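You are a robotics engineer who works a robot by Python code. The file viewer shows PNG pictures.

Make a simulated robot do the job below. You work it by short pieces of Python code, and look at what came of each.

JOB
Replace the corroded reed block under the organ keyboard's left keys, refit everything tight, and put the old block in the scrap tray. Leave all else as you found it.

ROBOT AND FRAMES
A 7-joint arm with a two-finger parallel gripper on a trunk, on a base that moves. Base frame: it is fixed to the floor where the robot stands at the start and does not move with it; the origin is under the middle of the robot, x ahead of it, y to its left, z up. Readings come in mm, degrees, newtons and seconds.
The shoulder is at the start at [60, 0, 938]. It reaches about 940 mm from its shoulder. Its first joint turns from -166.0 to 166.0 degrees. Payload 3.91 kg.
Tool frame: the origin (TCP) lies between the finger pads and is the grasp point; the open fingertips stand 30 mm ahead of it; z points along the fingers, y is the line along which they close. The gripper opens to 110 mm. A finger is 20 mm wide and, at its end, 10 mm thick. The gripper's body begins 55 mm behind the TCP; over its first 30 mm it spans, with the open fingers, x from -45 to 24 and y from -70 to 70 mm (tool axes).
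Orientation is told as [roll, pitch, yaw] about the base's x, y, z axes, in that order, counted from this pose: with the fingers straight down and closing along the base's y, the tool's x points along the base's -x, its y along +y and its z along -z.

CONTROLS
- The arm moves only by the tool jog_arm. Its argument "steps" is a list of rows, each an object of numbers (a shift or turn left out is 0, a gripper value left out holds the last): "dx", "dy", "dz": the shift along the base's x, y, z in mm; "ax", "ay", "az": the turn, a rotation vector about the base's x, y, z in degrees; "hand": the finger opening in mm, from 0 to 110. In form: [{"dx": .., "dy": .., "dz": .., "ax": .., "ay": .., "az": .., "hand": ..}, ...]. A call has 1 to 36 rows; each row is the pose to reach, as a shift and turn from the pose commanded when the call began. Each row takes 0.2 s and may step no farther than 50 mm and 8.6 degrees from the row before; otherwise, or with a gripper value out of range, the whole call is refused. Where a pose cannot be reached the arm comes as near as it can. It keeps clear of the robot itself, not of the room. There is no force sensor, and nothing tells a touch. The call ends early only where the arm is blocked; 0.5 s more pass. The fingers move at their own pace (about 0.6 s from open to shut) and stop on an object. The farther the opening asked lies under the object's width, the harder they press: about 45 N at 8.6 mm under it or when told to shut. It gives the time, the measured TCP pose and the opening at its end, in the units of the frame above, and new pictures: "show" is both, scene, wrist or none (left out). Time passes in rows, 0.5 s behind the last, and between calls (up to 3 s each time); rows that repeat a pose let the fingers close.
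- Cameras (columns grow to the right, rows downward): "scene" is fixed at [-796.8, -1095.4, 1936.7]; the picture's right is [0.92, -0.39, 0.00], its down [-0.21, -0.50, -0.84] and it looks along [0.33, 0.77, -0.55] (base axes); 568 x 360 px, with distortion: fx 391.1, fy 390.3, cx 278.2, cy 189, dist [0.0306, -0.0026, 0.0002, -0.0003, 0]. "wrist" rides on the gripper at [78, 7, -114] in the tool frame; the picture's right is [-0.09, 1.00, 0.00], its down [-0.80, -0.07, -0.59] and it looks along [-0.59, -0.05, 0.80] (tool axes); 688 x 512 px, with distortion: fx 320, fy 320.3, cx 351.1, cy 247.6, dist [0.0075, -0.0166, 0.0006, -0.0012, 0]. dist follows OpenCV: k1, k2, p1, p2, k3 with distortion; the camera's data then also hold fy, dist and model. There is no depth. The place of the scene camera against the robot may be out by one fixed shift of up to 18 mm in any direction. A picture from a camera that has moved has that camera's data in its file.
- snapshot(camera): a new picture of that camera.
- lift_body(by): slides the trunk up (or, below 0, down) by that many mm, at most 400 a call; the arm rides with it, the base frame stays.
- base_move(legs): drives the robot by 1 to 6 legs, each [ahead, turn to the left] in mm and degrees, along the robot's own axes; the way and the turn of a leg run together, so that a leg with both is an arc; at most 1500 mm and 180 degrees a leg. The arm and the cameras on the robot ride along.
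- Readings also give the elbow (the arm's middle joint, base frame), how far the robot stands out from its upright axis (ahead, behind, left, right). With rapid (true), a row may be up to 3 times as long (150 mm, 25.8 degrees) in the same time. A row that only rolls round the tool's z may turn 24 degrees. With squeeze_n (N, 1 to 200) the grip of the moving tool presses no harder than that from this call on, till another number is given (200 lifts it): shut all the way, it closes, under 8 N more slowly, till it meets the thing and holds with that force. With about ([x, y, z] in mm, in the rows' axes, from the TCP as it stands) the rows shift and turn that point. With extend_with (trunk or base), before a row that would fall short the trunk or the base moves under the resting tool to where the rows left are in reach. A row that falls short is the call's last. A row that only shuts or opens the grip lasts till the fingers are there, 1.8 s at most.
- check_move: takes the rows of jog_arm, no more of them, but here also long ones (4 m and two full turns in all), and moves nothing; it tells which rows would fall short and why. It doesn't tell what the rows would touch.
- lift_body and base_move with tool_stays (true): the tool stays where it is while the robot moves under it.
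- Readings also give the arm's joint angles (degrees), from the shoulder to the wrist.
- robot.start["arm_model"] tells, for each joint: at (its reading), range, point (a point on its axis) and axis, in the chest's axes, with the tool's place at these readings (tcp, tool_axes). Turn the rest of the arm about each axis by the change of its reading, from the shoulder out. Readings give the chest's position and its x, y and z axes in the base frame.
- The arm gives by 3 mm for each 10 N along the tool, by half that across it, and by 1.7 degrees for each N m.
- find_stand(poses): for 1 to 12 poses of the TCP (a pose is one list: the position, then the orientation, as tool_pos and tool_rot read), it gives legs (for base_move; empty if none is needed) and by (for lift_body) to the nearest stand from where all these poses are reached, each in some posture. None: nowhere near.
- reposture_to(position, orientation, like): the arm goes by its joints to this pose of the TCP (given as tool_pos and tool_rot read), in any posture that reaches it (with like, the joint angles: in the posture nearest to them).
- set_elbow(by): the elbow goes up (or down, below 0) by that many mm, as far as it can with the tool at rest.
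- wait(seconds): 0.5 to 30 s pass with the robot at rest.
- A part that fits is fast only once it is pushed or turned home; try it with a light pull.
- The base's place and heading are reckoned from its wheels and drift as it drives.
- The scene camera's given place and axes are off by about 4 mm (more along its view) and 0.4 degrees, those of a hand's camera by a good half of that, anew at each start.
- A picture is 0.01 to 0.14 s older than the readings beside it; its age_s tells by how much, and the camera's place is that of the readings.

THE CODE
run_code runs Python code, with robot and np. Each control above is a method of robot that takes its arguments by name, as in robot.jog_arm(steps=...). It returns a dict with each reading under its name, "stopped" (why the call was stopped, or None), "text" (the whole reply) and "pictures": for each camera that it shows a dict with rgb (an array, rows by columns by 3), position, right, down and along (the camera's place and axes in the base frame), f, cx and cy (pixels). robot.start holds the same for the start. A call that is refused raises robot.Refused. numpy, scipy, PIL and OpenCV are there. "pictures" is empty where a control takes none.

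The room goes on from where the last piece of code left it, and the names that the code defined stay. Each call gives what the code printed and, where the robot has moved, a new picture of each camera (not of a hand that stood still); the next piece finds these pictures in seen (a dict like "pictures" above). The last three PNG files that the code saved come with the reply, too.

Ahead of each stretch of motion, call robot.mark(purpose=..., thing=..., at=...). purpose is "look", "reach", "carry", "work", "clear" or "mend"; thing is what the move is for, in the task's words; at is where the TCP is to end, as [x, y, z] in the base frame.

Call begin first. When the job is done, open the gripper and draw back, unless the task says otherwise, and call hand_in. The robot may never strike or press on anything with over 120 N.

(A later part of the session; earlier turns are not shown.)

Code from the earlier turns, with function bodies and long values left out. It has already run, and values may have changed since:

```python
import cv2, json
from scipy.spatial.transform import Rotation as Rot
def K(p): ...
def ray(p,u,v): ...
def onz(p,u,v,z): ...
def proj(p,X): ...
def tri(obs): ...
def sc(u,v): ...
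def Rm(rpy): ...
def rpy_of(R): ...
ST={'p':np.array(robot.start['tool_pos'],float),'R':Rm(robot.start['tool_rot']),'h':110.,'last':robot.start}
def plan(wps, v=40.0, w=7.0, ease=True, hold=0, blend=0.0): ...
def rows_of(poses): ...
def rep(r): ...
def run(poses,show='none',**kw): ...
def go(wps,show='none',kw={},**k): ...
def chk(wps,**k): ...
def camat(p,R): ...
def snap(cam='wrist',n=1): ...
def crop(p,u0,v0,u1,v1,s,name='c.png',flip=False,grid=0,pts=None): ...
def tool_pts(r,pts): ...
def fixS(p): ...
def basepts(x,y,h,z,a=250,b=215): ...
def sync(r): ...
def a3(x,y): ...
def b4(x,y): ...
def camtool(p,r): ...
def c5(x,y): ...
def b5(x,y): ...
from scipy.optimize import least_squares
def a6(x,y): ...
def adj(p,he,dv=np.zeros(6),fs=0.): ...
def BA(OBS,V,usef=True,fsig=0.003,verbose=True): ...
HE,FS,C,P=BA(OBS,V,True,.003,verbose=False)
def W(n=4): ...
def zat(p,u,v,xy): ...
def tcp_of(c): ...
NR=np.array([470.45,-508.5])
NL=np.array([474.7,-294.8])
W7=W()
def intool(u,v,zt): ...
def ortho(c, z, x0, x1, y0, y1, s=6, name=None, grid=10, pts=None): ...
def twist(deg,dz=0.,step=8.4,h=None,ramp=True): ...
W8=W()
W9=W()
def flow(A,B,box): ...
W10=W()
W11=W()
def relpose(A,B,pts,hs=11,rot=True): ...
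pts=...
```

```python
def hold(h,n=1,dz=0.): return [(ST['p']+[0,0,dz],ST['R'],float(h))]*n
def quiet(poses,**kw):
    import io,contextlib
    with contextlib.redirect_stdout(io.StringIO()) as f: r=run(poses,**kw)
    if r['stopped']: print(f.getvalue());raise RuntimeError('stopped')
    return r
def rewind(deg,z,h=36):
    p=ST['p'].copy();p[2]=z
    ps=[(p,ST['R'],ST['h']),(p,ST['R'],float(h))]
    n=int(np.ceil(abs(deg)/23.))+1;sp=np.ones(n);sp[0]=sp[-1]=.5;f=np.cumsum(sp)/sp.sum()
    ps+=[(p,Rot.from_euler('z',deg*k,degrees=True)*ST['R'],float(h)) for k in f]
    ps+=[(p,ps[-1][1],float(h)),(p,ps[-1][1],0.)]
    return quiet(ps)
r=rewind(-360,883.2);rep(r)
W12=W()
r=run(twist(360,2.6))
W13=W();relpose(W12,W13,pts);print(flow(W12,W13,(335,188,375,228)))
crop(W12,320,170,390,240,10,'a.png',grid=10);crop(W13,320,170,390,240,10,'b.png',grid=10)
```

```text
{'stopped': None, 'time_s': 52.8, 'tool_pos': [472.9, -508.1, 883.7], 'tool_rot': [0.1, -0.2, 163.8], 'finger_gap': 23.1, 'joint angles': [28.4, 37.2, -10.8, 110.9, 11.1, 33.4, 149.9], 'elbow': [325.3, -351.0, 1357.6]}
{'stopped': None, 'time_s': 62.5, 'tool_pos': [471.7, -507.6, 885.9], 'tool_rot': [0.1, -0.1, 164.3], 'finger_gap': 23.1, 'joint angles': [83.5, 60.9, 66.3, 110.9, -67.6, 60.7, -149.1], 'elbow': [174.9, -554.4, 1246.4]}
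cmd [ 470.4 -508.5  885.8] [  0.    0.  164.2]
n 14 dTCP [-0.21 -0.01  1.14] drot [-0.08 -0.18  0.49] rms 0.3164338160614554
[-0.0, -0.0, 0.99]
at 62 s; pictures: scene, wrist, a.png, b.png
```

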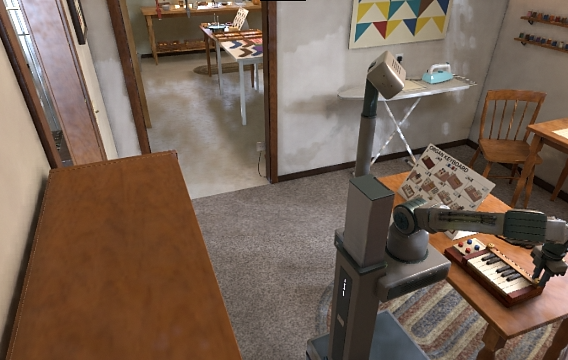

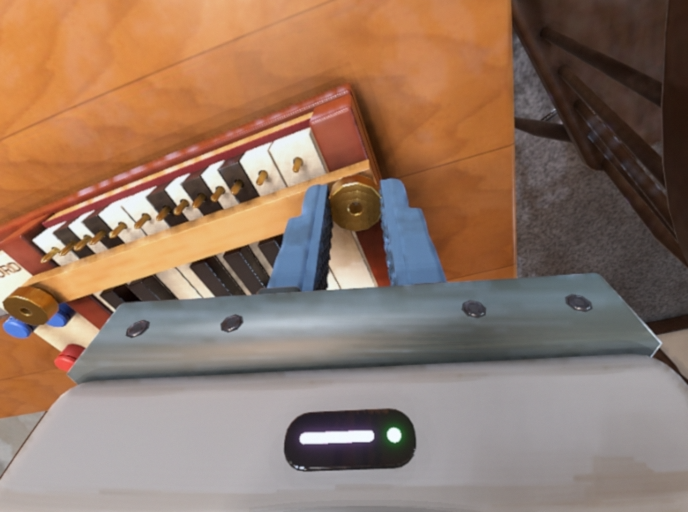

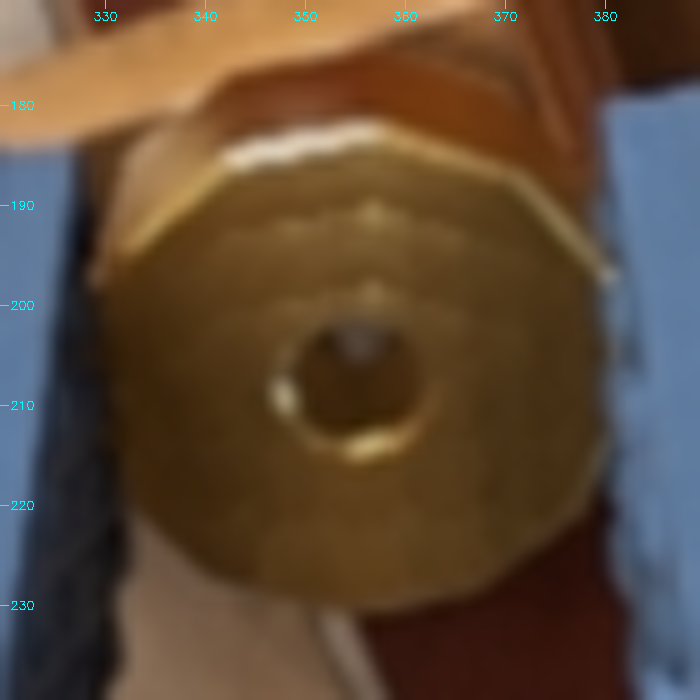

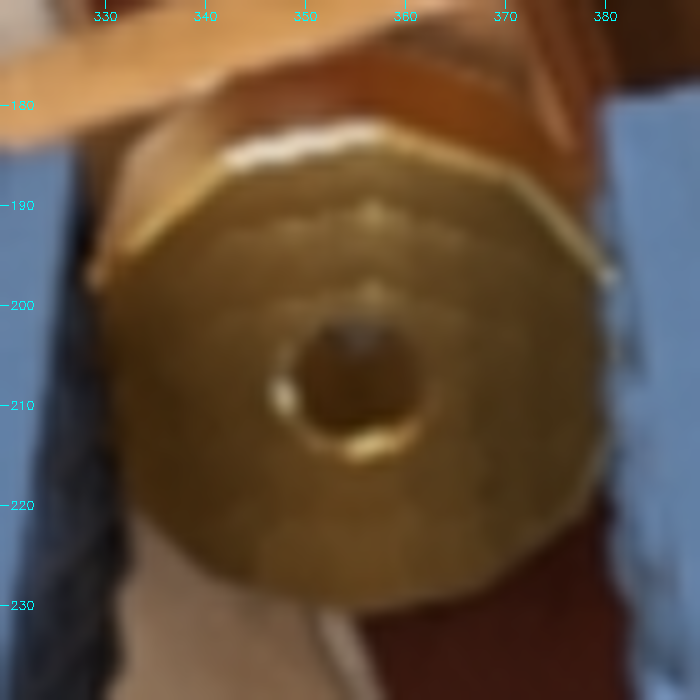

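```python
turnsR=2
for i in range(3):
    z0=882.5+0.9*turnsR
    rewind(-360,z0);A=W(2)
    r=quiet(twist(360,3.2));B=W(2);turnsR+=1
    c=relpose(A,B,pts);dz=(tcp_of(c)[0]-tcp_of(A)[0])[2]
    print(turnsR,r['tool_pos'],ST['p'],r['finger_gap'],flow(A,B,(335,188,375,228)))
    if dz>2.2: break
crop(A,320,170,390,240,10,'a.png',grid=10);crop(B,320,170,390,240,10,'b.png',grid=10)
```

```text
n 15 dTCP [ 0.03 -0.04  1.  ] drot [ 0.04  0.08 -0.26] rms 0.29397738058286793
3 [472.1, -507.3, 886.4] [ 470.4 -508.5  887.5] 23.1 [0.01, -0.05, 0.99]
n 15 dTCP [-0.62 -0.36  2.28] drot [ 0.06 -0.44 -0.04] rms 0.3082204355359227
4 [469.9, -507.8, 890.1] [ 470.4 -508.5  888.4] 23.1 [0.09, -0.15, 0.99]
at 92 s; pictures: scene, wrist, a.png, b.png
```

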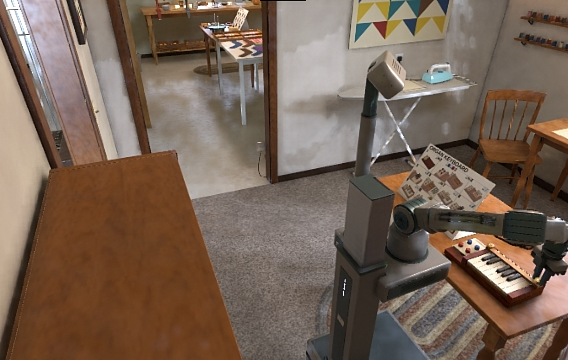

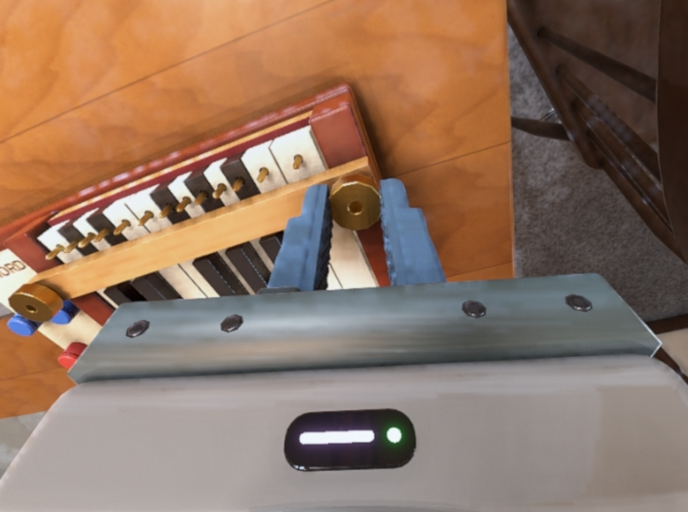

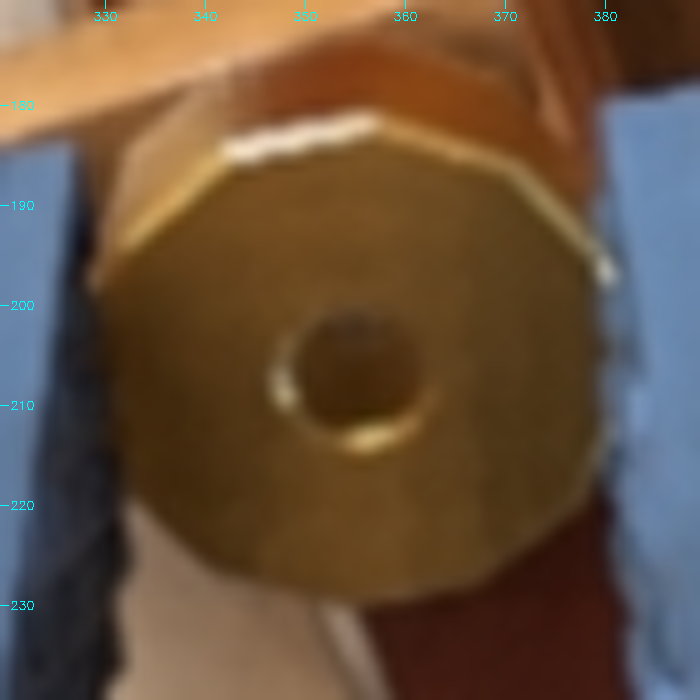

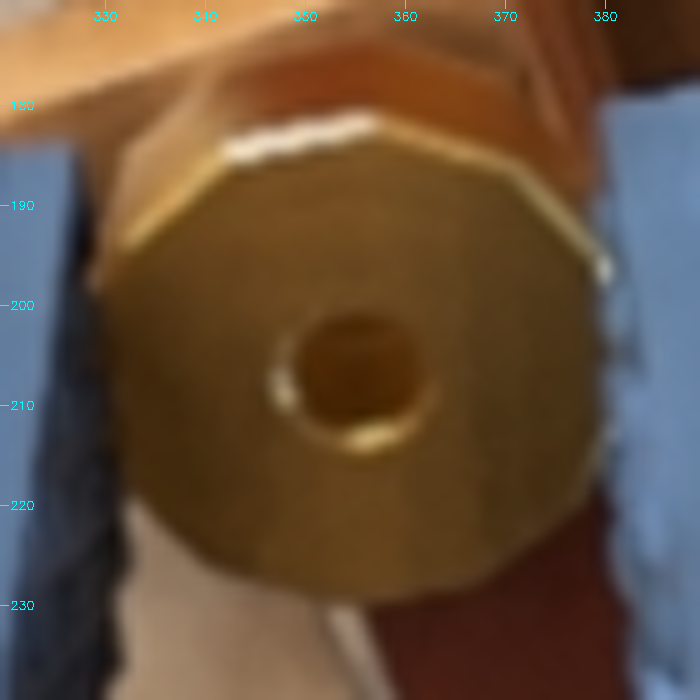

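```python
W14=B
crop(W9,270,90,360,170,10,'a.png',grid=10)
im=ortho(C['W3'],790,400,900,-640,-100,2.2,'b.png',50)
print(tri([(W9,491,1),(W8,487,235)]))
# table height from wood grain agreement between two views
def ncc(A,B,z,box):
    a=ortho(A,z,*box,s=2,grid=0).astype('f4').sum(2);b=ortho(B,z,*box,s=2,grid=0).astype('f4').sum(2)
    f=lambda x:cv2.GaussianBlur(x,(0,0),1.5)-cv2.GaussianBlur(x,(0,0),8)
    a,b=f(a),f(b);return float((a*b).sum()/np.sqrt((a*a).sum()*(b*b).sum()))
for A,B,box in((W9,W8,(525,590,-580,-500)),(W9,C['W6'],(520,550,-590,-480)),(W8,C['W4'],(525,580,-500,-440))):
    zs=np.arange(778,800,1.);v=[ncc(A,B,z,box) for z in zs];print(zs[np.argmax(v)],round(max(v),2))
```

```text
(array([ 497.8, -568.6,  877.5]), [array([-136.7,   40.7]), array([-42.1,  65.5])])
778.0 0.04
778.0 0.03
778.0 0.2
at 92 s; pictures: a.png, b.png
```

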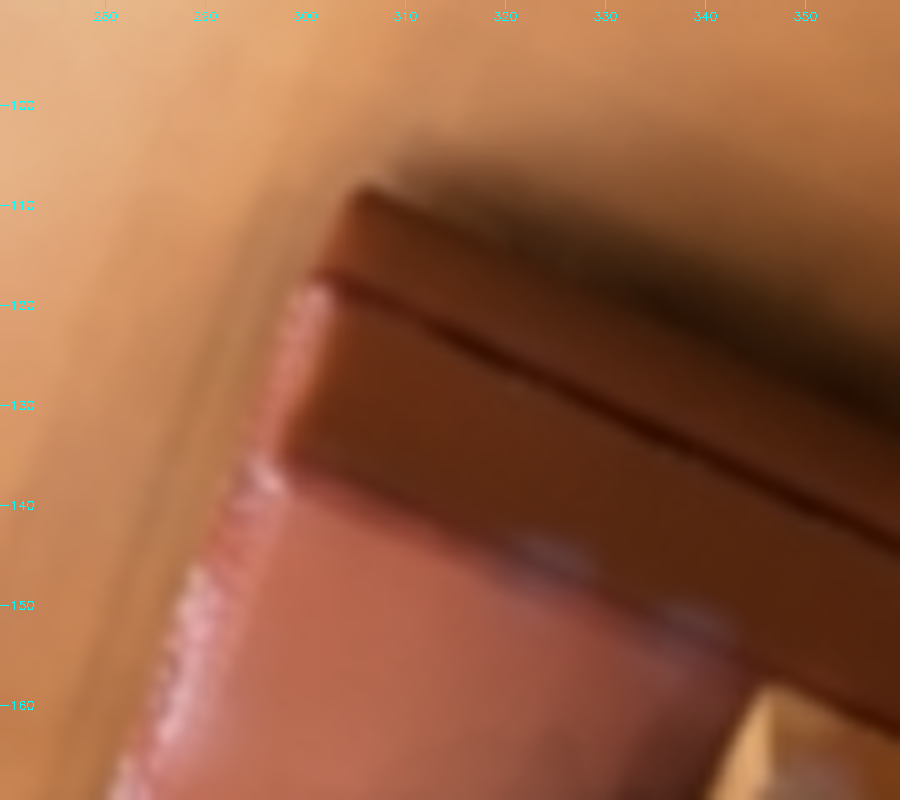

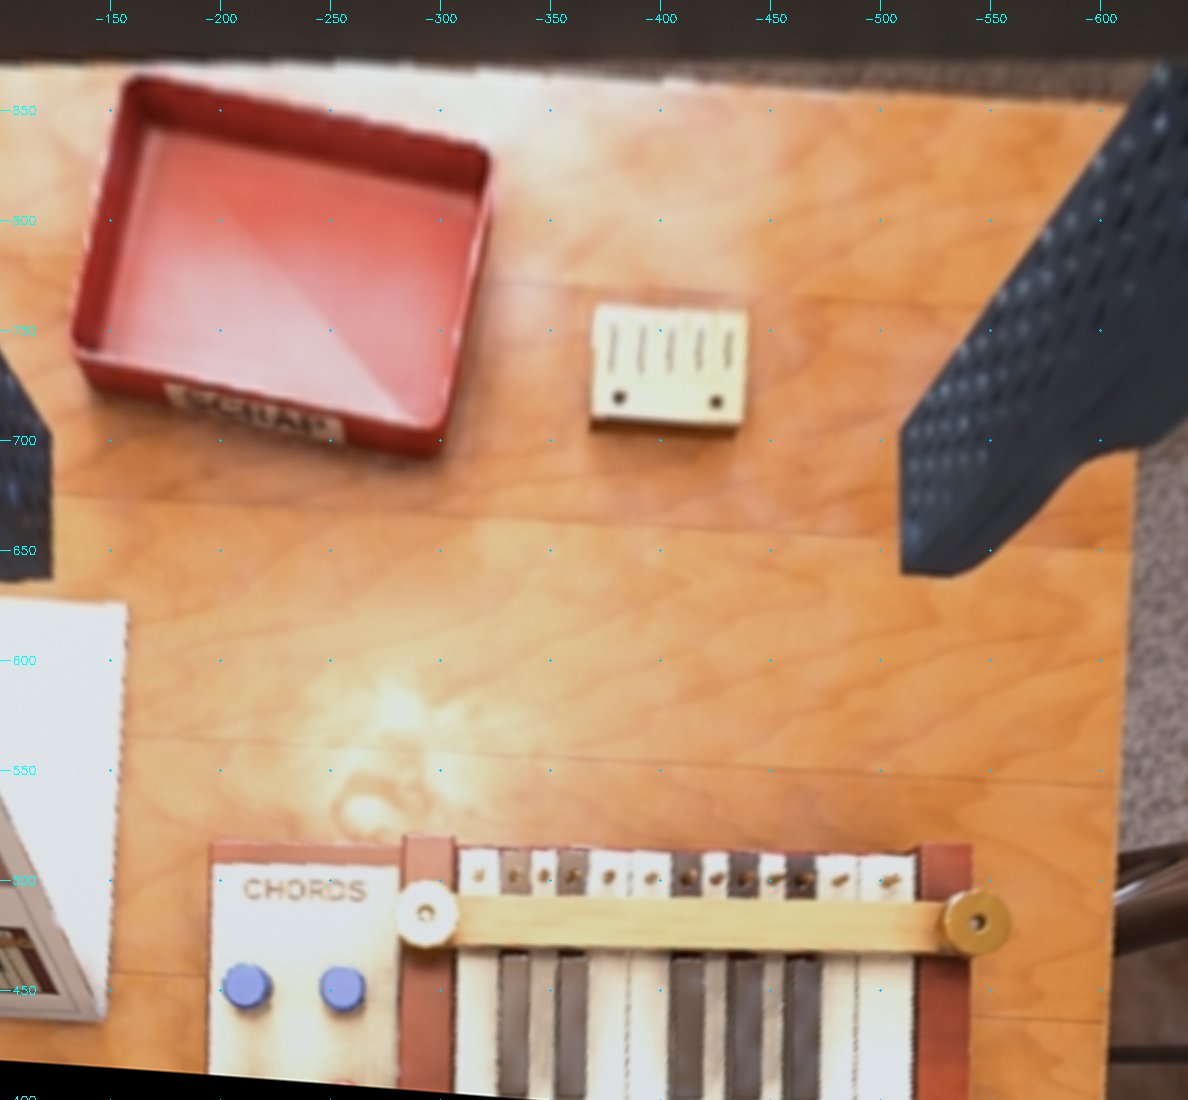

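```python
print('kb bottom corner',zat(W9,305.5,108.3,onz(W9,298,136.3,834.4)),'joint',zat(W9,302,117.3,onz(W9,298,136.3,834.4)),onz(W9,298,136.3,834.4))
for z in (770,775,780,785,790,795):
    print(z,'W6',onz(C['W6'],430,172.8,z),'W5',onz(C['W5'],*b5(700,412),z),'W4',onz(C['W4'],*b4(30,416),z),'W3',onz(C['W3'],*a3(50,215),z))
for A,B,box in((W9,W8,(525,590,-580,-500)),(W9,C['W6'],(520,550,-590,-480)),(W8,C['W4'],(525,580,-500,-440)),(C['W5'],C['W3'],(420,540,-590,-550))):
    zs=np.arange(760,810,1.);v=[ncc(A,B,z,box) for z in zs];print(zs[np.argmax(v)],round(max(v),2))
```

```text
kb bottom corner [ 507.9 -519.   781.7] joint [ 507.6 -518.9  802.5] [ 505.5 -518.7  834.4]
770 W6 [ 433.5 -572.9  770. ] W5 [ 432.9 -597.1  770. ] W4 [ 437.1 -612.1  770. ] W3 [ 438.1 -572.5  770. ]
775 W6 [ 435.7 -571.7  775. ] W5 [ 434.7 -595.6  775. ] W4 [ 435.7 -608.2  775. ] W3 [ 437.8 -569.8  775. ]
780 W6 [ 437.9 -570.5  780. ] W5 [ 436.5 -594.2  780. ] W4 [ 434.3 -604.2  780. ] W3 [ 437.6 -567.1  780. ]
785 W6 [ 440.  -569.3  785. ] W5 [ 438.2 -592.7  785. ] W4 [ 433.  -600.3  785. ] W3 [ 437.4 -564.4  785. ]
790 W6 [ 442.2 -568.1  790. ] W5 [ 440.  -591.3  790. ] W4 [ 431.6 -596.4  790. ] W3 [ 437.2 -561.7  790. ]
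795 W6 [ 444.4 -566.9  795. ] W5 [ 441.7 -589.8  795. ] W4 [ 430.2 -592.5  795. ] W3 [ 436.9 -559.   795. ]
776.0 0.04
809.0 0.06
776.0 0.2
779.0 0.45
at 92 s; pictures: none, as the robot has not moved
```

```python
ZT=780.
robot.mark(purpose='carry',thing='right thumb nut of the key rail',at=[470,-562,815])
r=go([(ST['p']+[0,0,4],)],v=2,ease=False)
print(r['tool_pos'][2]-ST['p'][2])
A=W(2);c=relpose(W14,A,pts)
if (tcp_of(c)[0]-tcp_of(W14)[0])[2]>3:
    r=go([([*NR,908],),([470,-545,908],[0,0,128]),([470,-562,880],[0,0,100]),([470,-562,826],[0,0,90])],v=22,blend=.6)
    W15=W();crop(W15,250,100,460,290,6,'a.png',grid=10)
```

```text
{'stopped': None, 'time_s': 92.4, 'tool_pos': [471.1, -507.6, 894.8], 'tool_rot': [0.3, 0.1, 163.8], 'finger_gap': 23.1, 'joint angles': [84.2, 60.7, 67.6, 111.1, -67.4, 61.5, -148.6], 'elbow': [171.5, -555.1, 1249.2]}
cmd [ 470.4 -508.5  892.4] [  0.    0.  164.2]
2.3999999999998636
n 14 dTCP [-0.49 -0.23  4.3 ] drot [ 0.12 -0.37 -0.13] rms 0.3379343670268074
{'stopped': None, 'time_s': 95.7, 'tool_pos': [474.5, -559.6, 826.9], 'tool_rot': [0.1, -0.2, 89.8], 'finger_gap': 23.1, 'joint angles': [78.1, 61.4, 51.4, 103.3, -63.3, 50.6, -84.6], 'elbow': [200.9, -552.3, 1238.2]}
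cmd [ 470. -562.  826.] [ 0.  0. 90.]
at 96 s; pictures: scene, wrist, a.png
```

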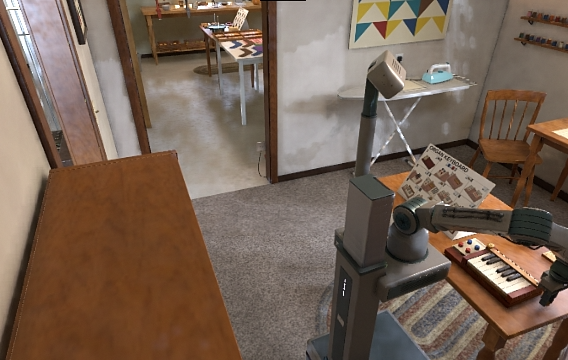

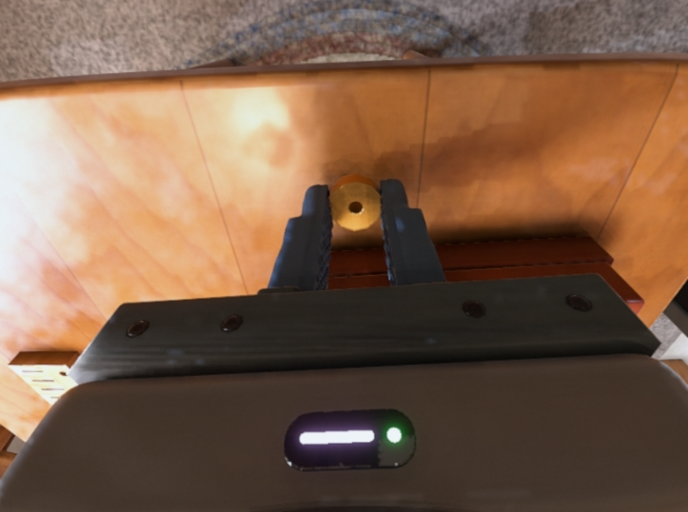

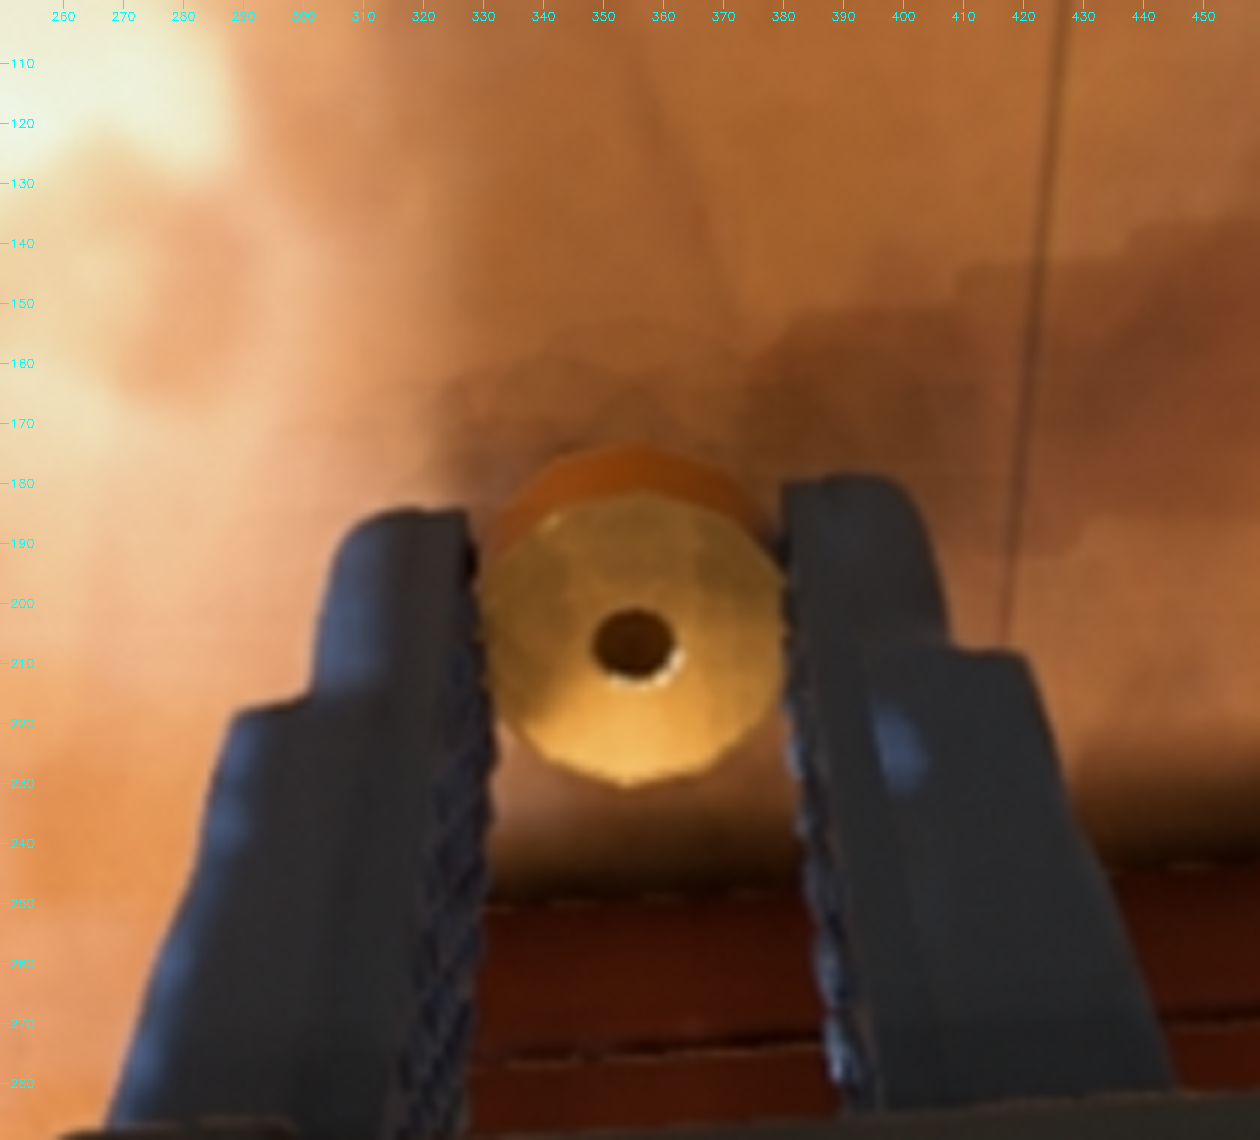

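```python
print(tcp_of(W15)[0])
r=go([([470,-562,813.5],)],v=5)
W16=W();print(tcp_of(W16)[0]);crop(W16,250,100,460,290,6,'a.png',grid=10)
relpose(W15,W16,[(182,85,780),(430,70,780),(675,65,780),(592,240,782),(612,262,802),(20,358,790),(75,355,790),(420,150,780),(228,235,780)],hs=9);print(flow(W15,W16,(335,188,375,228)))
```

```text
[ 473.1 -560.3  827.8]
{'stopped': None, 'time_s': 96.7, 'tool_pos': [471.1, -561.2, 815.8], 'tool_rot': [0.1, -0.1, 89.9], 'finger_gap': 23.1, 'joint angles': [77.6, 62.4, 50.3, 102.9, -64.1, 49.7, -84.5], 'elbow': [206.2, -557.9, 1232.5]}
cmd [ 470.  -562.   813.5] [ 0.  0. 90.]
[ 470.8 -563.   816.3]
n 9 dTCP [ -1.15  -1.8  -11.23] drot [-0.02 -0.   -0.02] rms 3.373431212371336
[-0.02, 0.12, 0.99]
at 97 s; pictures: scene, wrist, a.png
```

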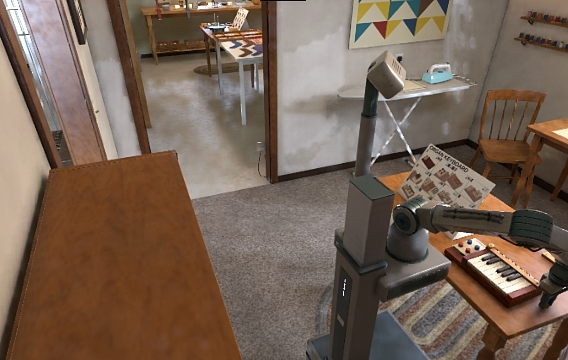

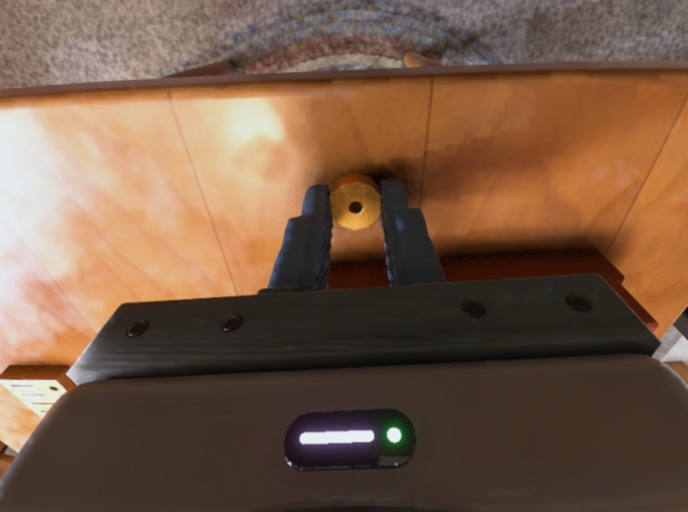

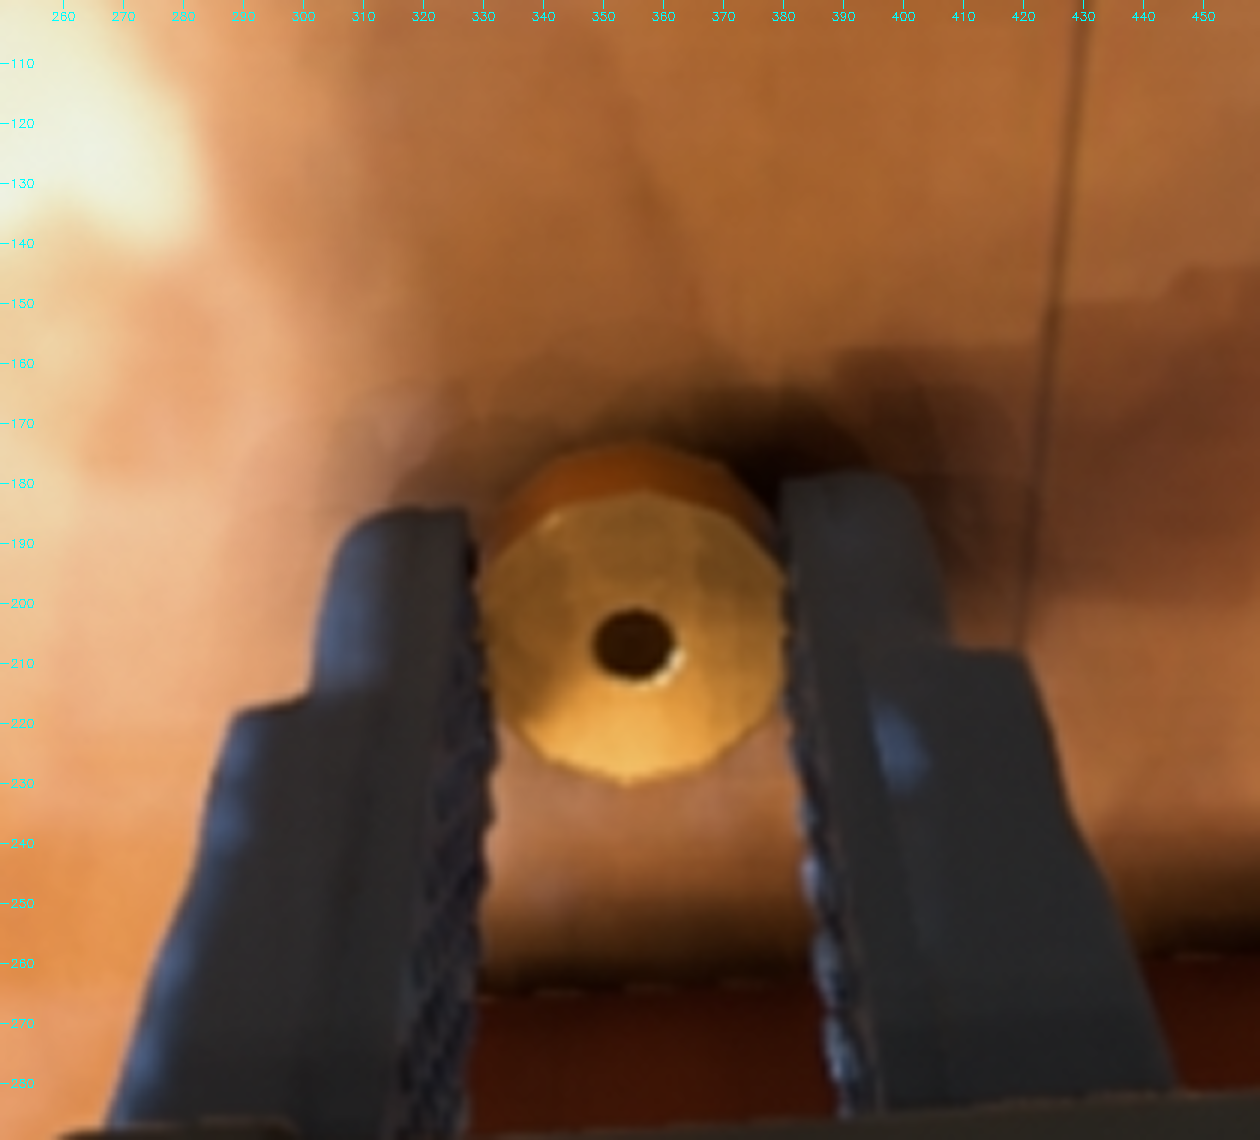

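```python
W16b=W16
robot.mark(purpose='clear',thing='right thumb nut of the key rail',at=[470,-562,900])
quiet(hold(38,2));Wn=W(2);crop(Wn,250,100,460,290,4,'c.png',grid=10)
NRpark=dict(cmd=ST['p'].copy(),pic=Wn)
robot.mark(purpose='reach',thing='left thumb nut of the key rail',at=[*NL,903])
r=go([([470,-562,860],[0,0,88]),([470,-560,915],[0,0,55]),([473,-420,925],[0,0,-70]),([*NL,915],[0,0,-180]),([*NL,903],[0,0,-195.8])],v=30,w=8.4,blend=.8)
W17=W();print(tcp_of(W17)[0]);crop(W17,270,130,440,290,8,'a.png',grid=10)
```

```text
{'stopped': None, 'time_s': 105.7, 'tool_pos': [476.7, -294.7, 904.7], 'tool_rot': [0.1, 0.1, 164.2], 'finger_gap': 37.9, 'joint angles': [-3.2, 27.3, -16.0, 127.1, 15.1, 27.9, 171.4], 'elbow': [306.8, -221.0, 1396.9]}
cmd [ 474.7 -294.8  903. ] [  0.    0.  164.2]
[ 477.  -294.9  905.6]
at 106 s; pictures: scene, wrist, c.png, a.png
```

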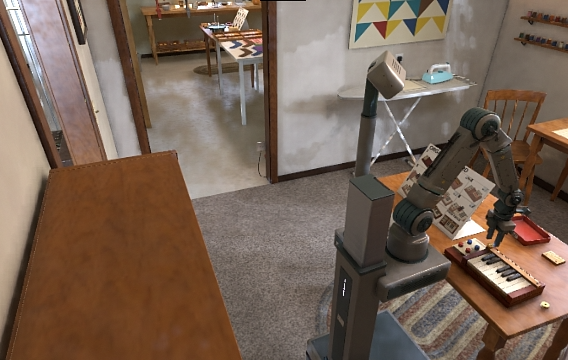

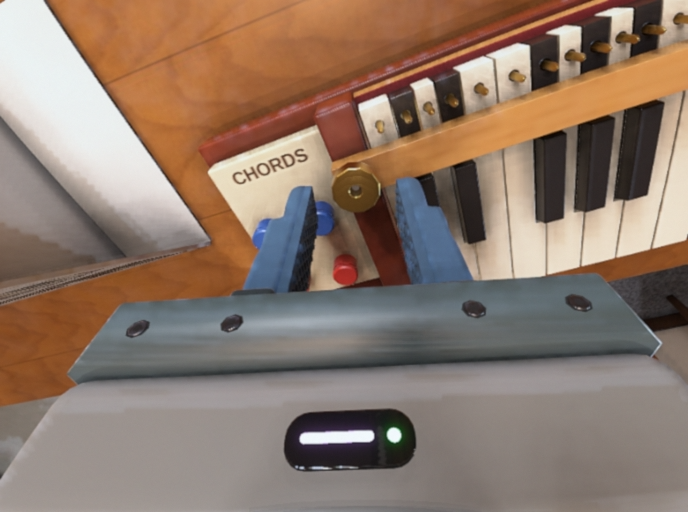

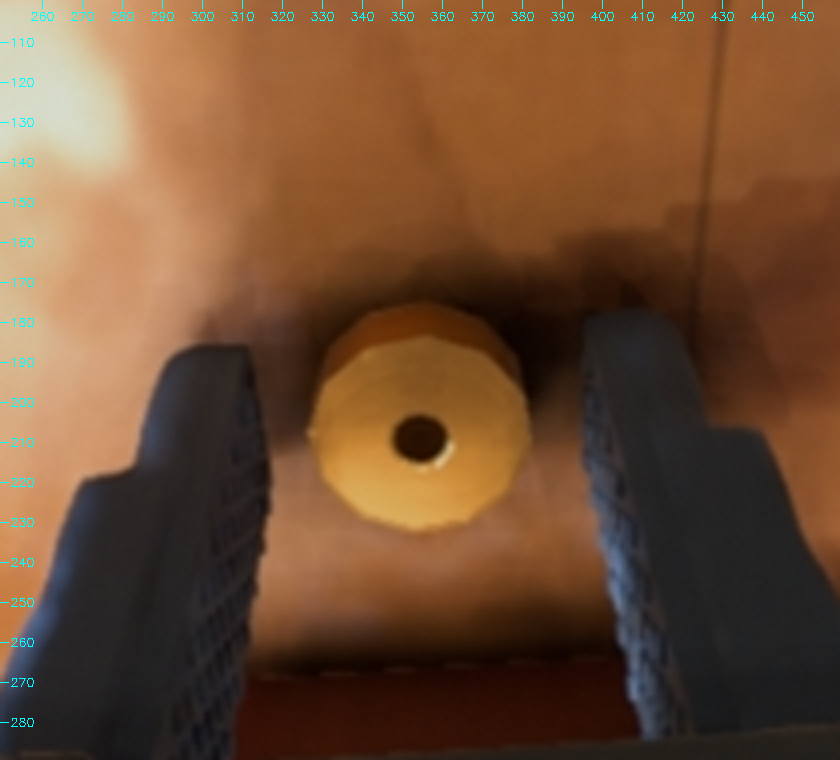

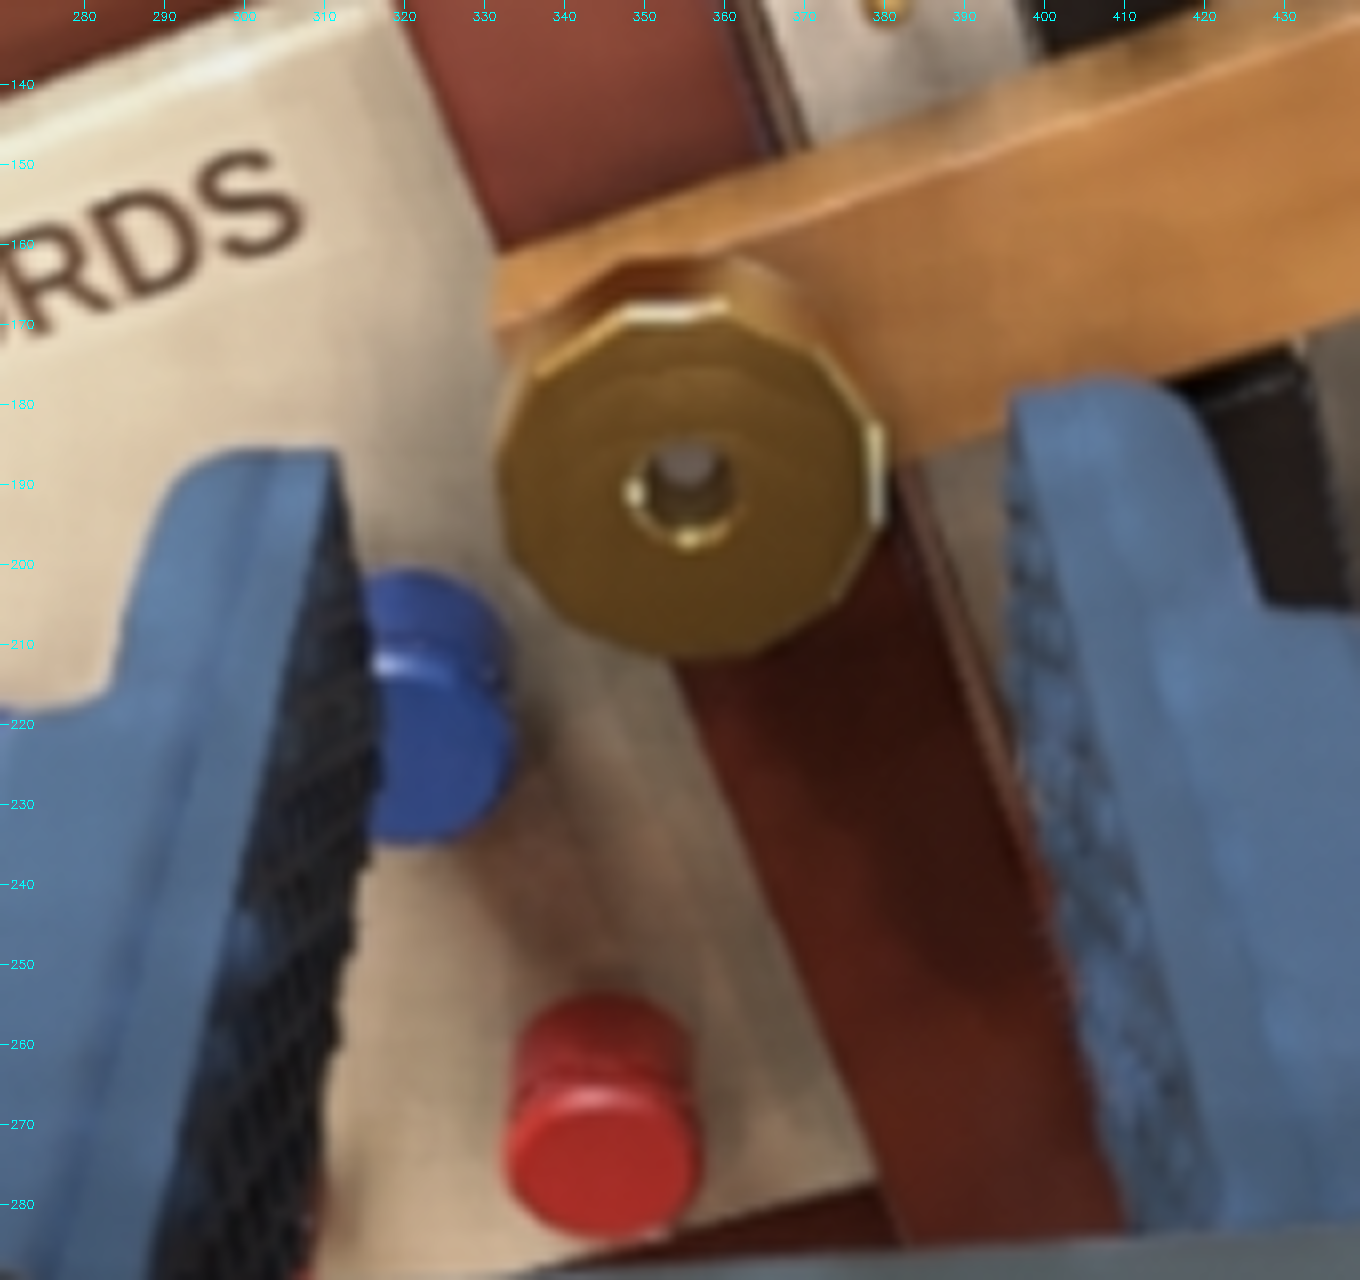

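```python
X=onz(W17,*a6(686,486),861.2);t,_=tcp_of(W17);print(X,t,X-t)
d=X-t
tgt=ST['p']+[d[0],d[1],0];tgt[2]=881.3;print(tgt)
robot.mark(purpose='reach',thing='left thumb nut of the key rail',at=[*NL,883])
ps=plan([([tgt[0],tgt[1],896],[0,0,-168],37),(tgt,[0,0,-165.8],36)],v=12,w=8)
r=run(ps+[(ps[-1][0],ps[-1][1],0.)])
W18=W();print(tcp_of(W18)[0]);crop(W18,310,160,400,245,10,'a.png',grid=10)
```

```text
[ 475.1 -294.7  861.2] [ 477.  -294.9  905.6] [ -1.8   0.2 -44.4]
[ 472.9 -294.6  881.3]
{'stopped': None, 'time_s': 107.9, 'tool_pos': [472.6, -294.1, 882.3], 'tool_rot': [0.1, 0.1, -166.0], 'finger_gap': 23.4, 'joint angles': [-1.7, 30.0, -14.4, 128.0, 17.1, 24.2, 139.5], 'elbow': [324.0, -224.8, 1389.2]}
cmd [ 472.9 -294.6  881.3] [   0.     0.  -165.8]
[ 474.2 -294.2  884.3]
at 108 s; pictures: scene, wrist, a.png
```

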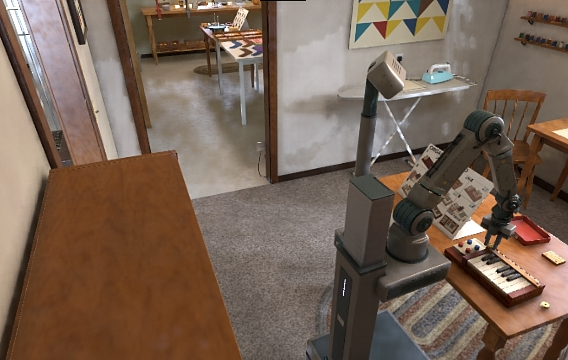

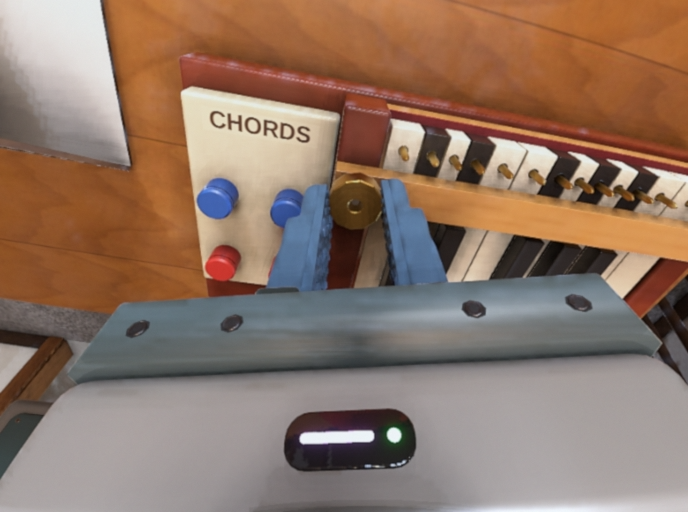

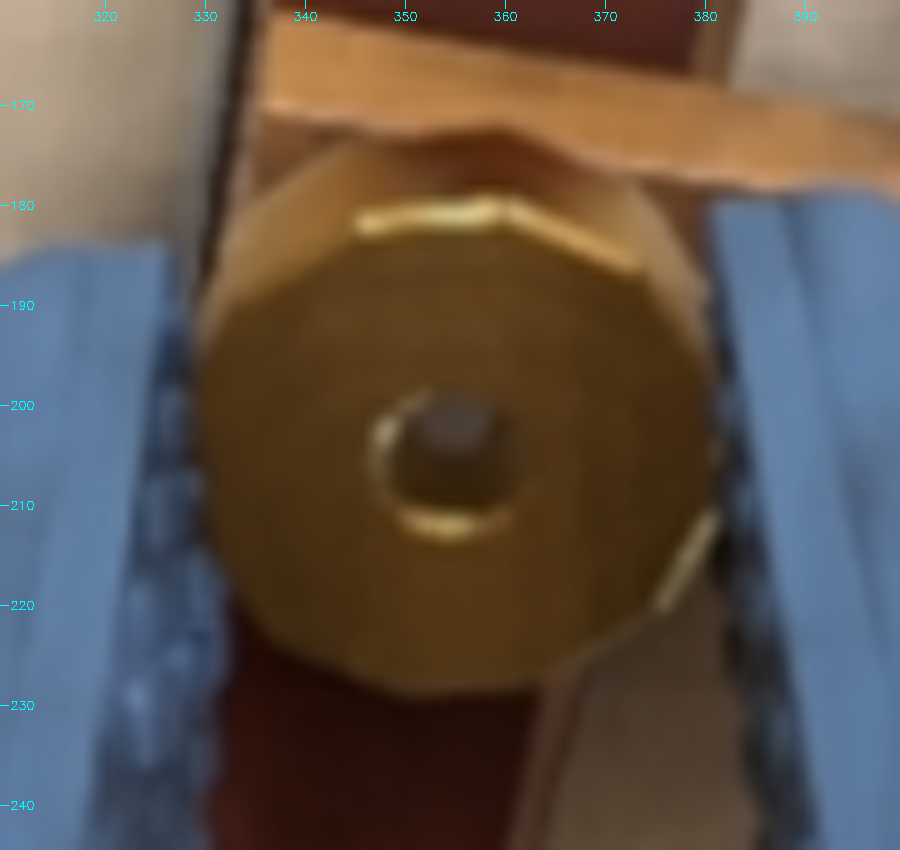

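```python
def twist(deg,dz=0.,step=8.4,h=None,off=(0,0,0)):
    n=int(np.ceil(abs(deg)/step))+2
    sp=np.minimum(np.minimum(np.arange(1,n+1),np.arange(n,0,-1))/2.,1);f=np.cumsum(sp)/sp.sum()
    o=ST['R'].apply([off[0],off[1],0]);o[2]=0;out=[]
    for k in f:
        Z=Rot.from_euler('z',deg*k,degrees=True)
        out.append((ST['p']+o-Z.apply(o)+[0,0,dz*k],Z*ST['R'],ST['h'] if h is None else h))
    return out
def rewind(deg,p,h=36):
    p=np.array(p,float);p1=ST['p'].copy();p1[2]=p[2]
    ps=[(p1,ST['R'],ST['h']),(p1,ST['R'],float(h))]
    if np.linalg.norm(p-p1)>1e-6: ps+=[(p,Rot.from_euler('z',np.sign(deg)*8,degrees=True)*ST['R'],float(h))];s=np.sign(deg)*8
    else: s=0
    n=int(np.ceil(abs(deg)/23.))+1;sp=np.ones(n);sp[0]=sp[-1]=.5;f=np.cumsum(sp)/sp.sum()
    ps+=[(p,Rot.from_euler('z',s+(deg-s)*k,degrees=True)*ST['R'],float(h)) for k in f]
    ps+=[(p,ps[-1][1],float(h)),(p,ps[-1][1],0.)]
    return quiet(ps)
off=intool(354.3,205.3,21.4);print(off)
cL=ST['p']+ST['R'].apply([off[0],0,0]);print(cL)
robot.mark(purpose='work',thing='left thumb nut of the key rail',at=[*NL,887])
ptsL=[(403,152,836),(432,160,836),(478,168,836),(505,172,836),(538,178,836),(610,192,836),(665,200,836),(218,198,836),(221,263,830),(185,58,802),(186,92,816),(220,122,816),(300,133,816),(128,163,781),(385,105,830)]
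A=W18;r=quiet(twist(360,1.2,off=(off[0],0,0)));B=W(2);relpose(A,B,ptsL);print(r['tool_pos'],r['finger_gap'],r['joint angles'],flow(A,B,(335,188,375,228)))
turnsL=1
for i in range(4):
    rewind(-360,[cL[0],cL[1],881.3+1.0*turnsL]);A=W(2)
    r=quiet(twist(360,1.2 if turnsL<2 else 3.4));B=W(2);turnsL+=1
    c=relpose(A,B,ptsL);dz=(tcp_of(c)[0]-tcp_of(A)[0])[2]
    print(turnsL,r['tool_pos'],ST['p'],r['finger_gap'],flow(A,B,(335,188,375,228)),flow(W18,A,(335,188,375,228)))
    if dz>2.2: break
crop(A,320,170,390,240,10,'a.png',grid=10);crop(B,320,170,390,240,10,'b.png',grid=10)
```

```text
[ 1.9 -0.2 21.4]
[ 474.7 -294.2  881.3]
n 14 dTCP [-0.16 -0.08  0.92] drot [ 0.    0.29 -0.01] rms 0.16500363287559588
[473.4, -295.0, 884.2] 23.0 [62.3, 52.3, 64.9, 127.6, -68.0, 50.9, -145.5] [-0.19, -0.29, 0.94]
n 14 dTCP [0.01 0.1  1.1 ] drot [-0.2   0.17  0.19] rms 0.16452908203828245
2 [476.5, -294.4, 884.9] [ 474.7 -294.2  883.5] 22.9 [-0.01, -0.03, 0.98] [0.24, 4.39, 0.93]
n 14 dTCP [-0.09 -0.07  1.13] drot [-0.01 -0.23  0.04] rms 0.08975186552185806
3 [475.2, -293.2, 884.6] [ 474.7 -294.2  886.7] 22.9 [-0.09, -0.1, 0.99] [0.18, 4.31, 0.93]
n 14 dTCP [-0.    0.1   1.18] drot [-0.26  0.05 -0.32] rms 0.17592846924616337
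4 [477.0, -293.7, 886.2] [ 474.7 -294.2  887.7] 22.9 [-0.12, -0.03, 0.97] [0.35, 6.06, 0.9]
n 14 dTCP [-0.32 -0.22  3.78] drot [-0.26  0.    0.25] rms 0.150798264998832
5 [476.4, -293.9, 888.8] [ 474.7 -294.2  888.7] 22.9 [0.03, -0.02, 1.0] [0.42, 6.68, 0.9]
at 176 s; pictures: scene, wrist, a.png, b.png
```

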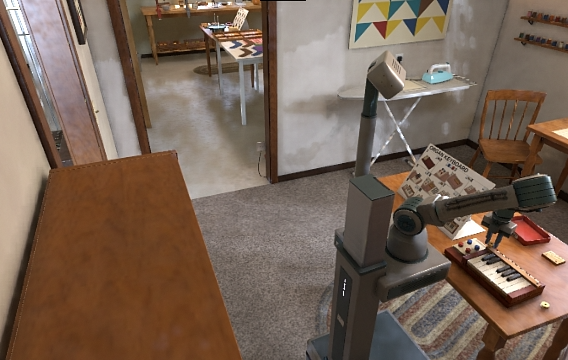

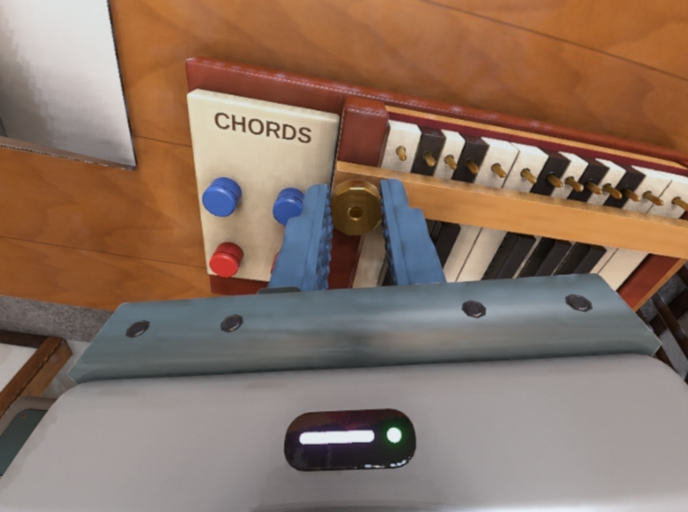

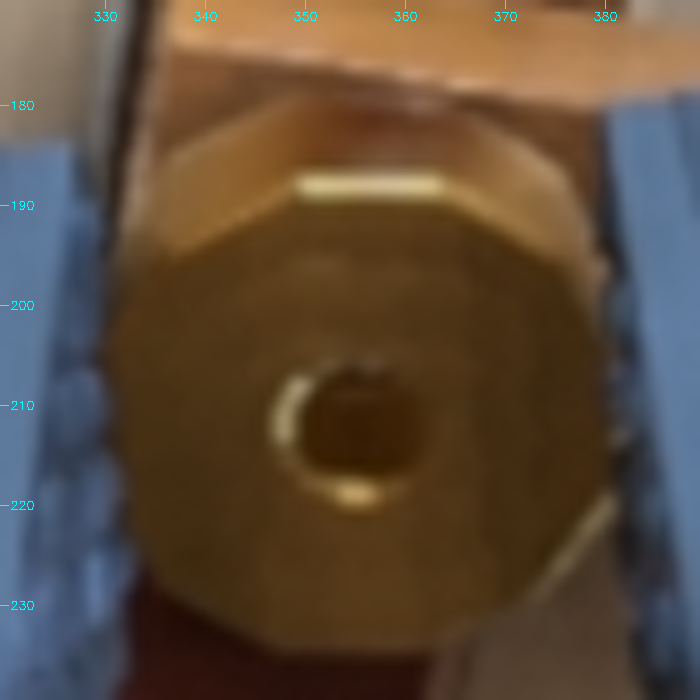

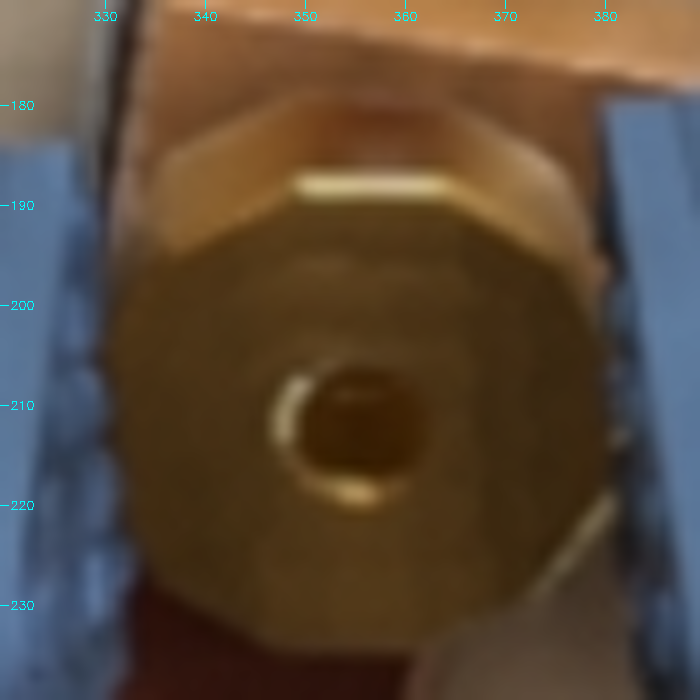

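```python
W19=B
robot.mark(purpose='carry',thing='left thumb nut of the key rail',at=[412,-562,814])
r=go([([*cL[:2],895],)],v=3,ease=False)
A=W(2);c=relpose(W19,A,ptsL)
assert (tcp_of(c)[0]-tcp_of(W19)[0])[2]>4.5
r=run(plan([([*cL[:2],918],),([420,-545,915],[0,0,100]),([412,-562,880],[0,0,90]),([412,-562,826],[0,0,90])],v=32,blend=.6)+[(np.array([412,-562,z]),Rm([0,0,90]),0.) for z in (821,817,814,812.5)])
W20=W();print(tcp_of(W20)[0]);crop(W20,250,100,460,290,5,'a.png',grid=10)
```

```text
{'stopped': None, 'time_s': 177.4, 'tool_pos': [476.1, -293.5, 895.2], 'tool_rot': [0.4, 0.0, -166.1], 'finger_gap': 22.9, 'joint angles': [64.0, 53.3, 68.6, 127.4, -68.1, 54.1, -145.1], 'elbow': [271.2, -487.5, 1293.2]}
cmd [ 474.7 -294.2  895. ] [   0.     0.  -165.8]
n 15 dTCP [0.13 0.59 6.05] drot [ 0.01 -0.04 -0.12] rms 0.21066662365175098
{'stopped': None, 'time_s': 182.3, 'tool_pos': [413.8, -559.5, 815.9], 'tool_rot': [0.1, 0.2, 89.9], 'finger_gap': 22.9, 'joint angles': [79.1, 54.6, 42.0, 111.9, -60.5, 39.7, -87.4], 'elbow': [189.7, -536.5, 1274.4]}
cmd [ 412.  -562.   812.5] [ 0.  0. 90.]
[ 413.8 -561.7  816.5]
at 182 s; pictures: scene, wrist, a.png
```

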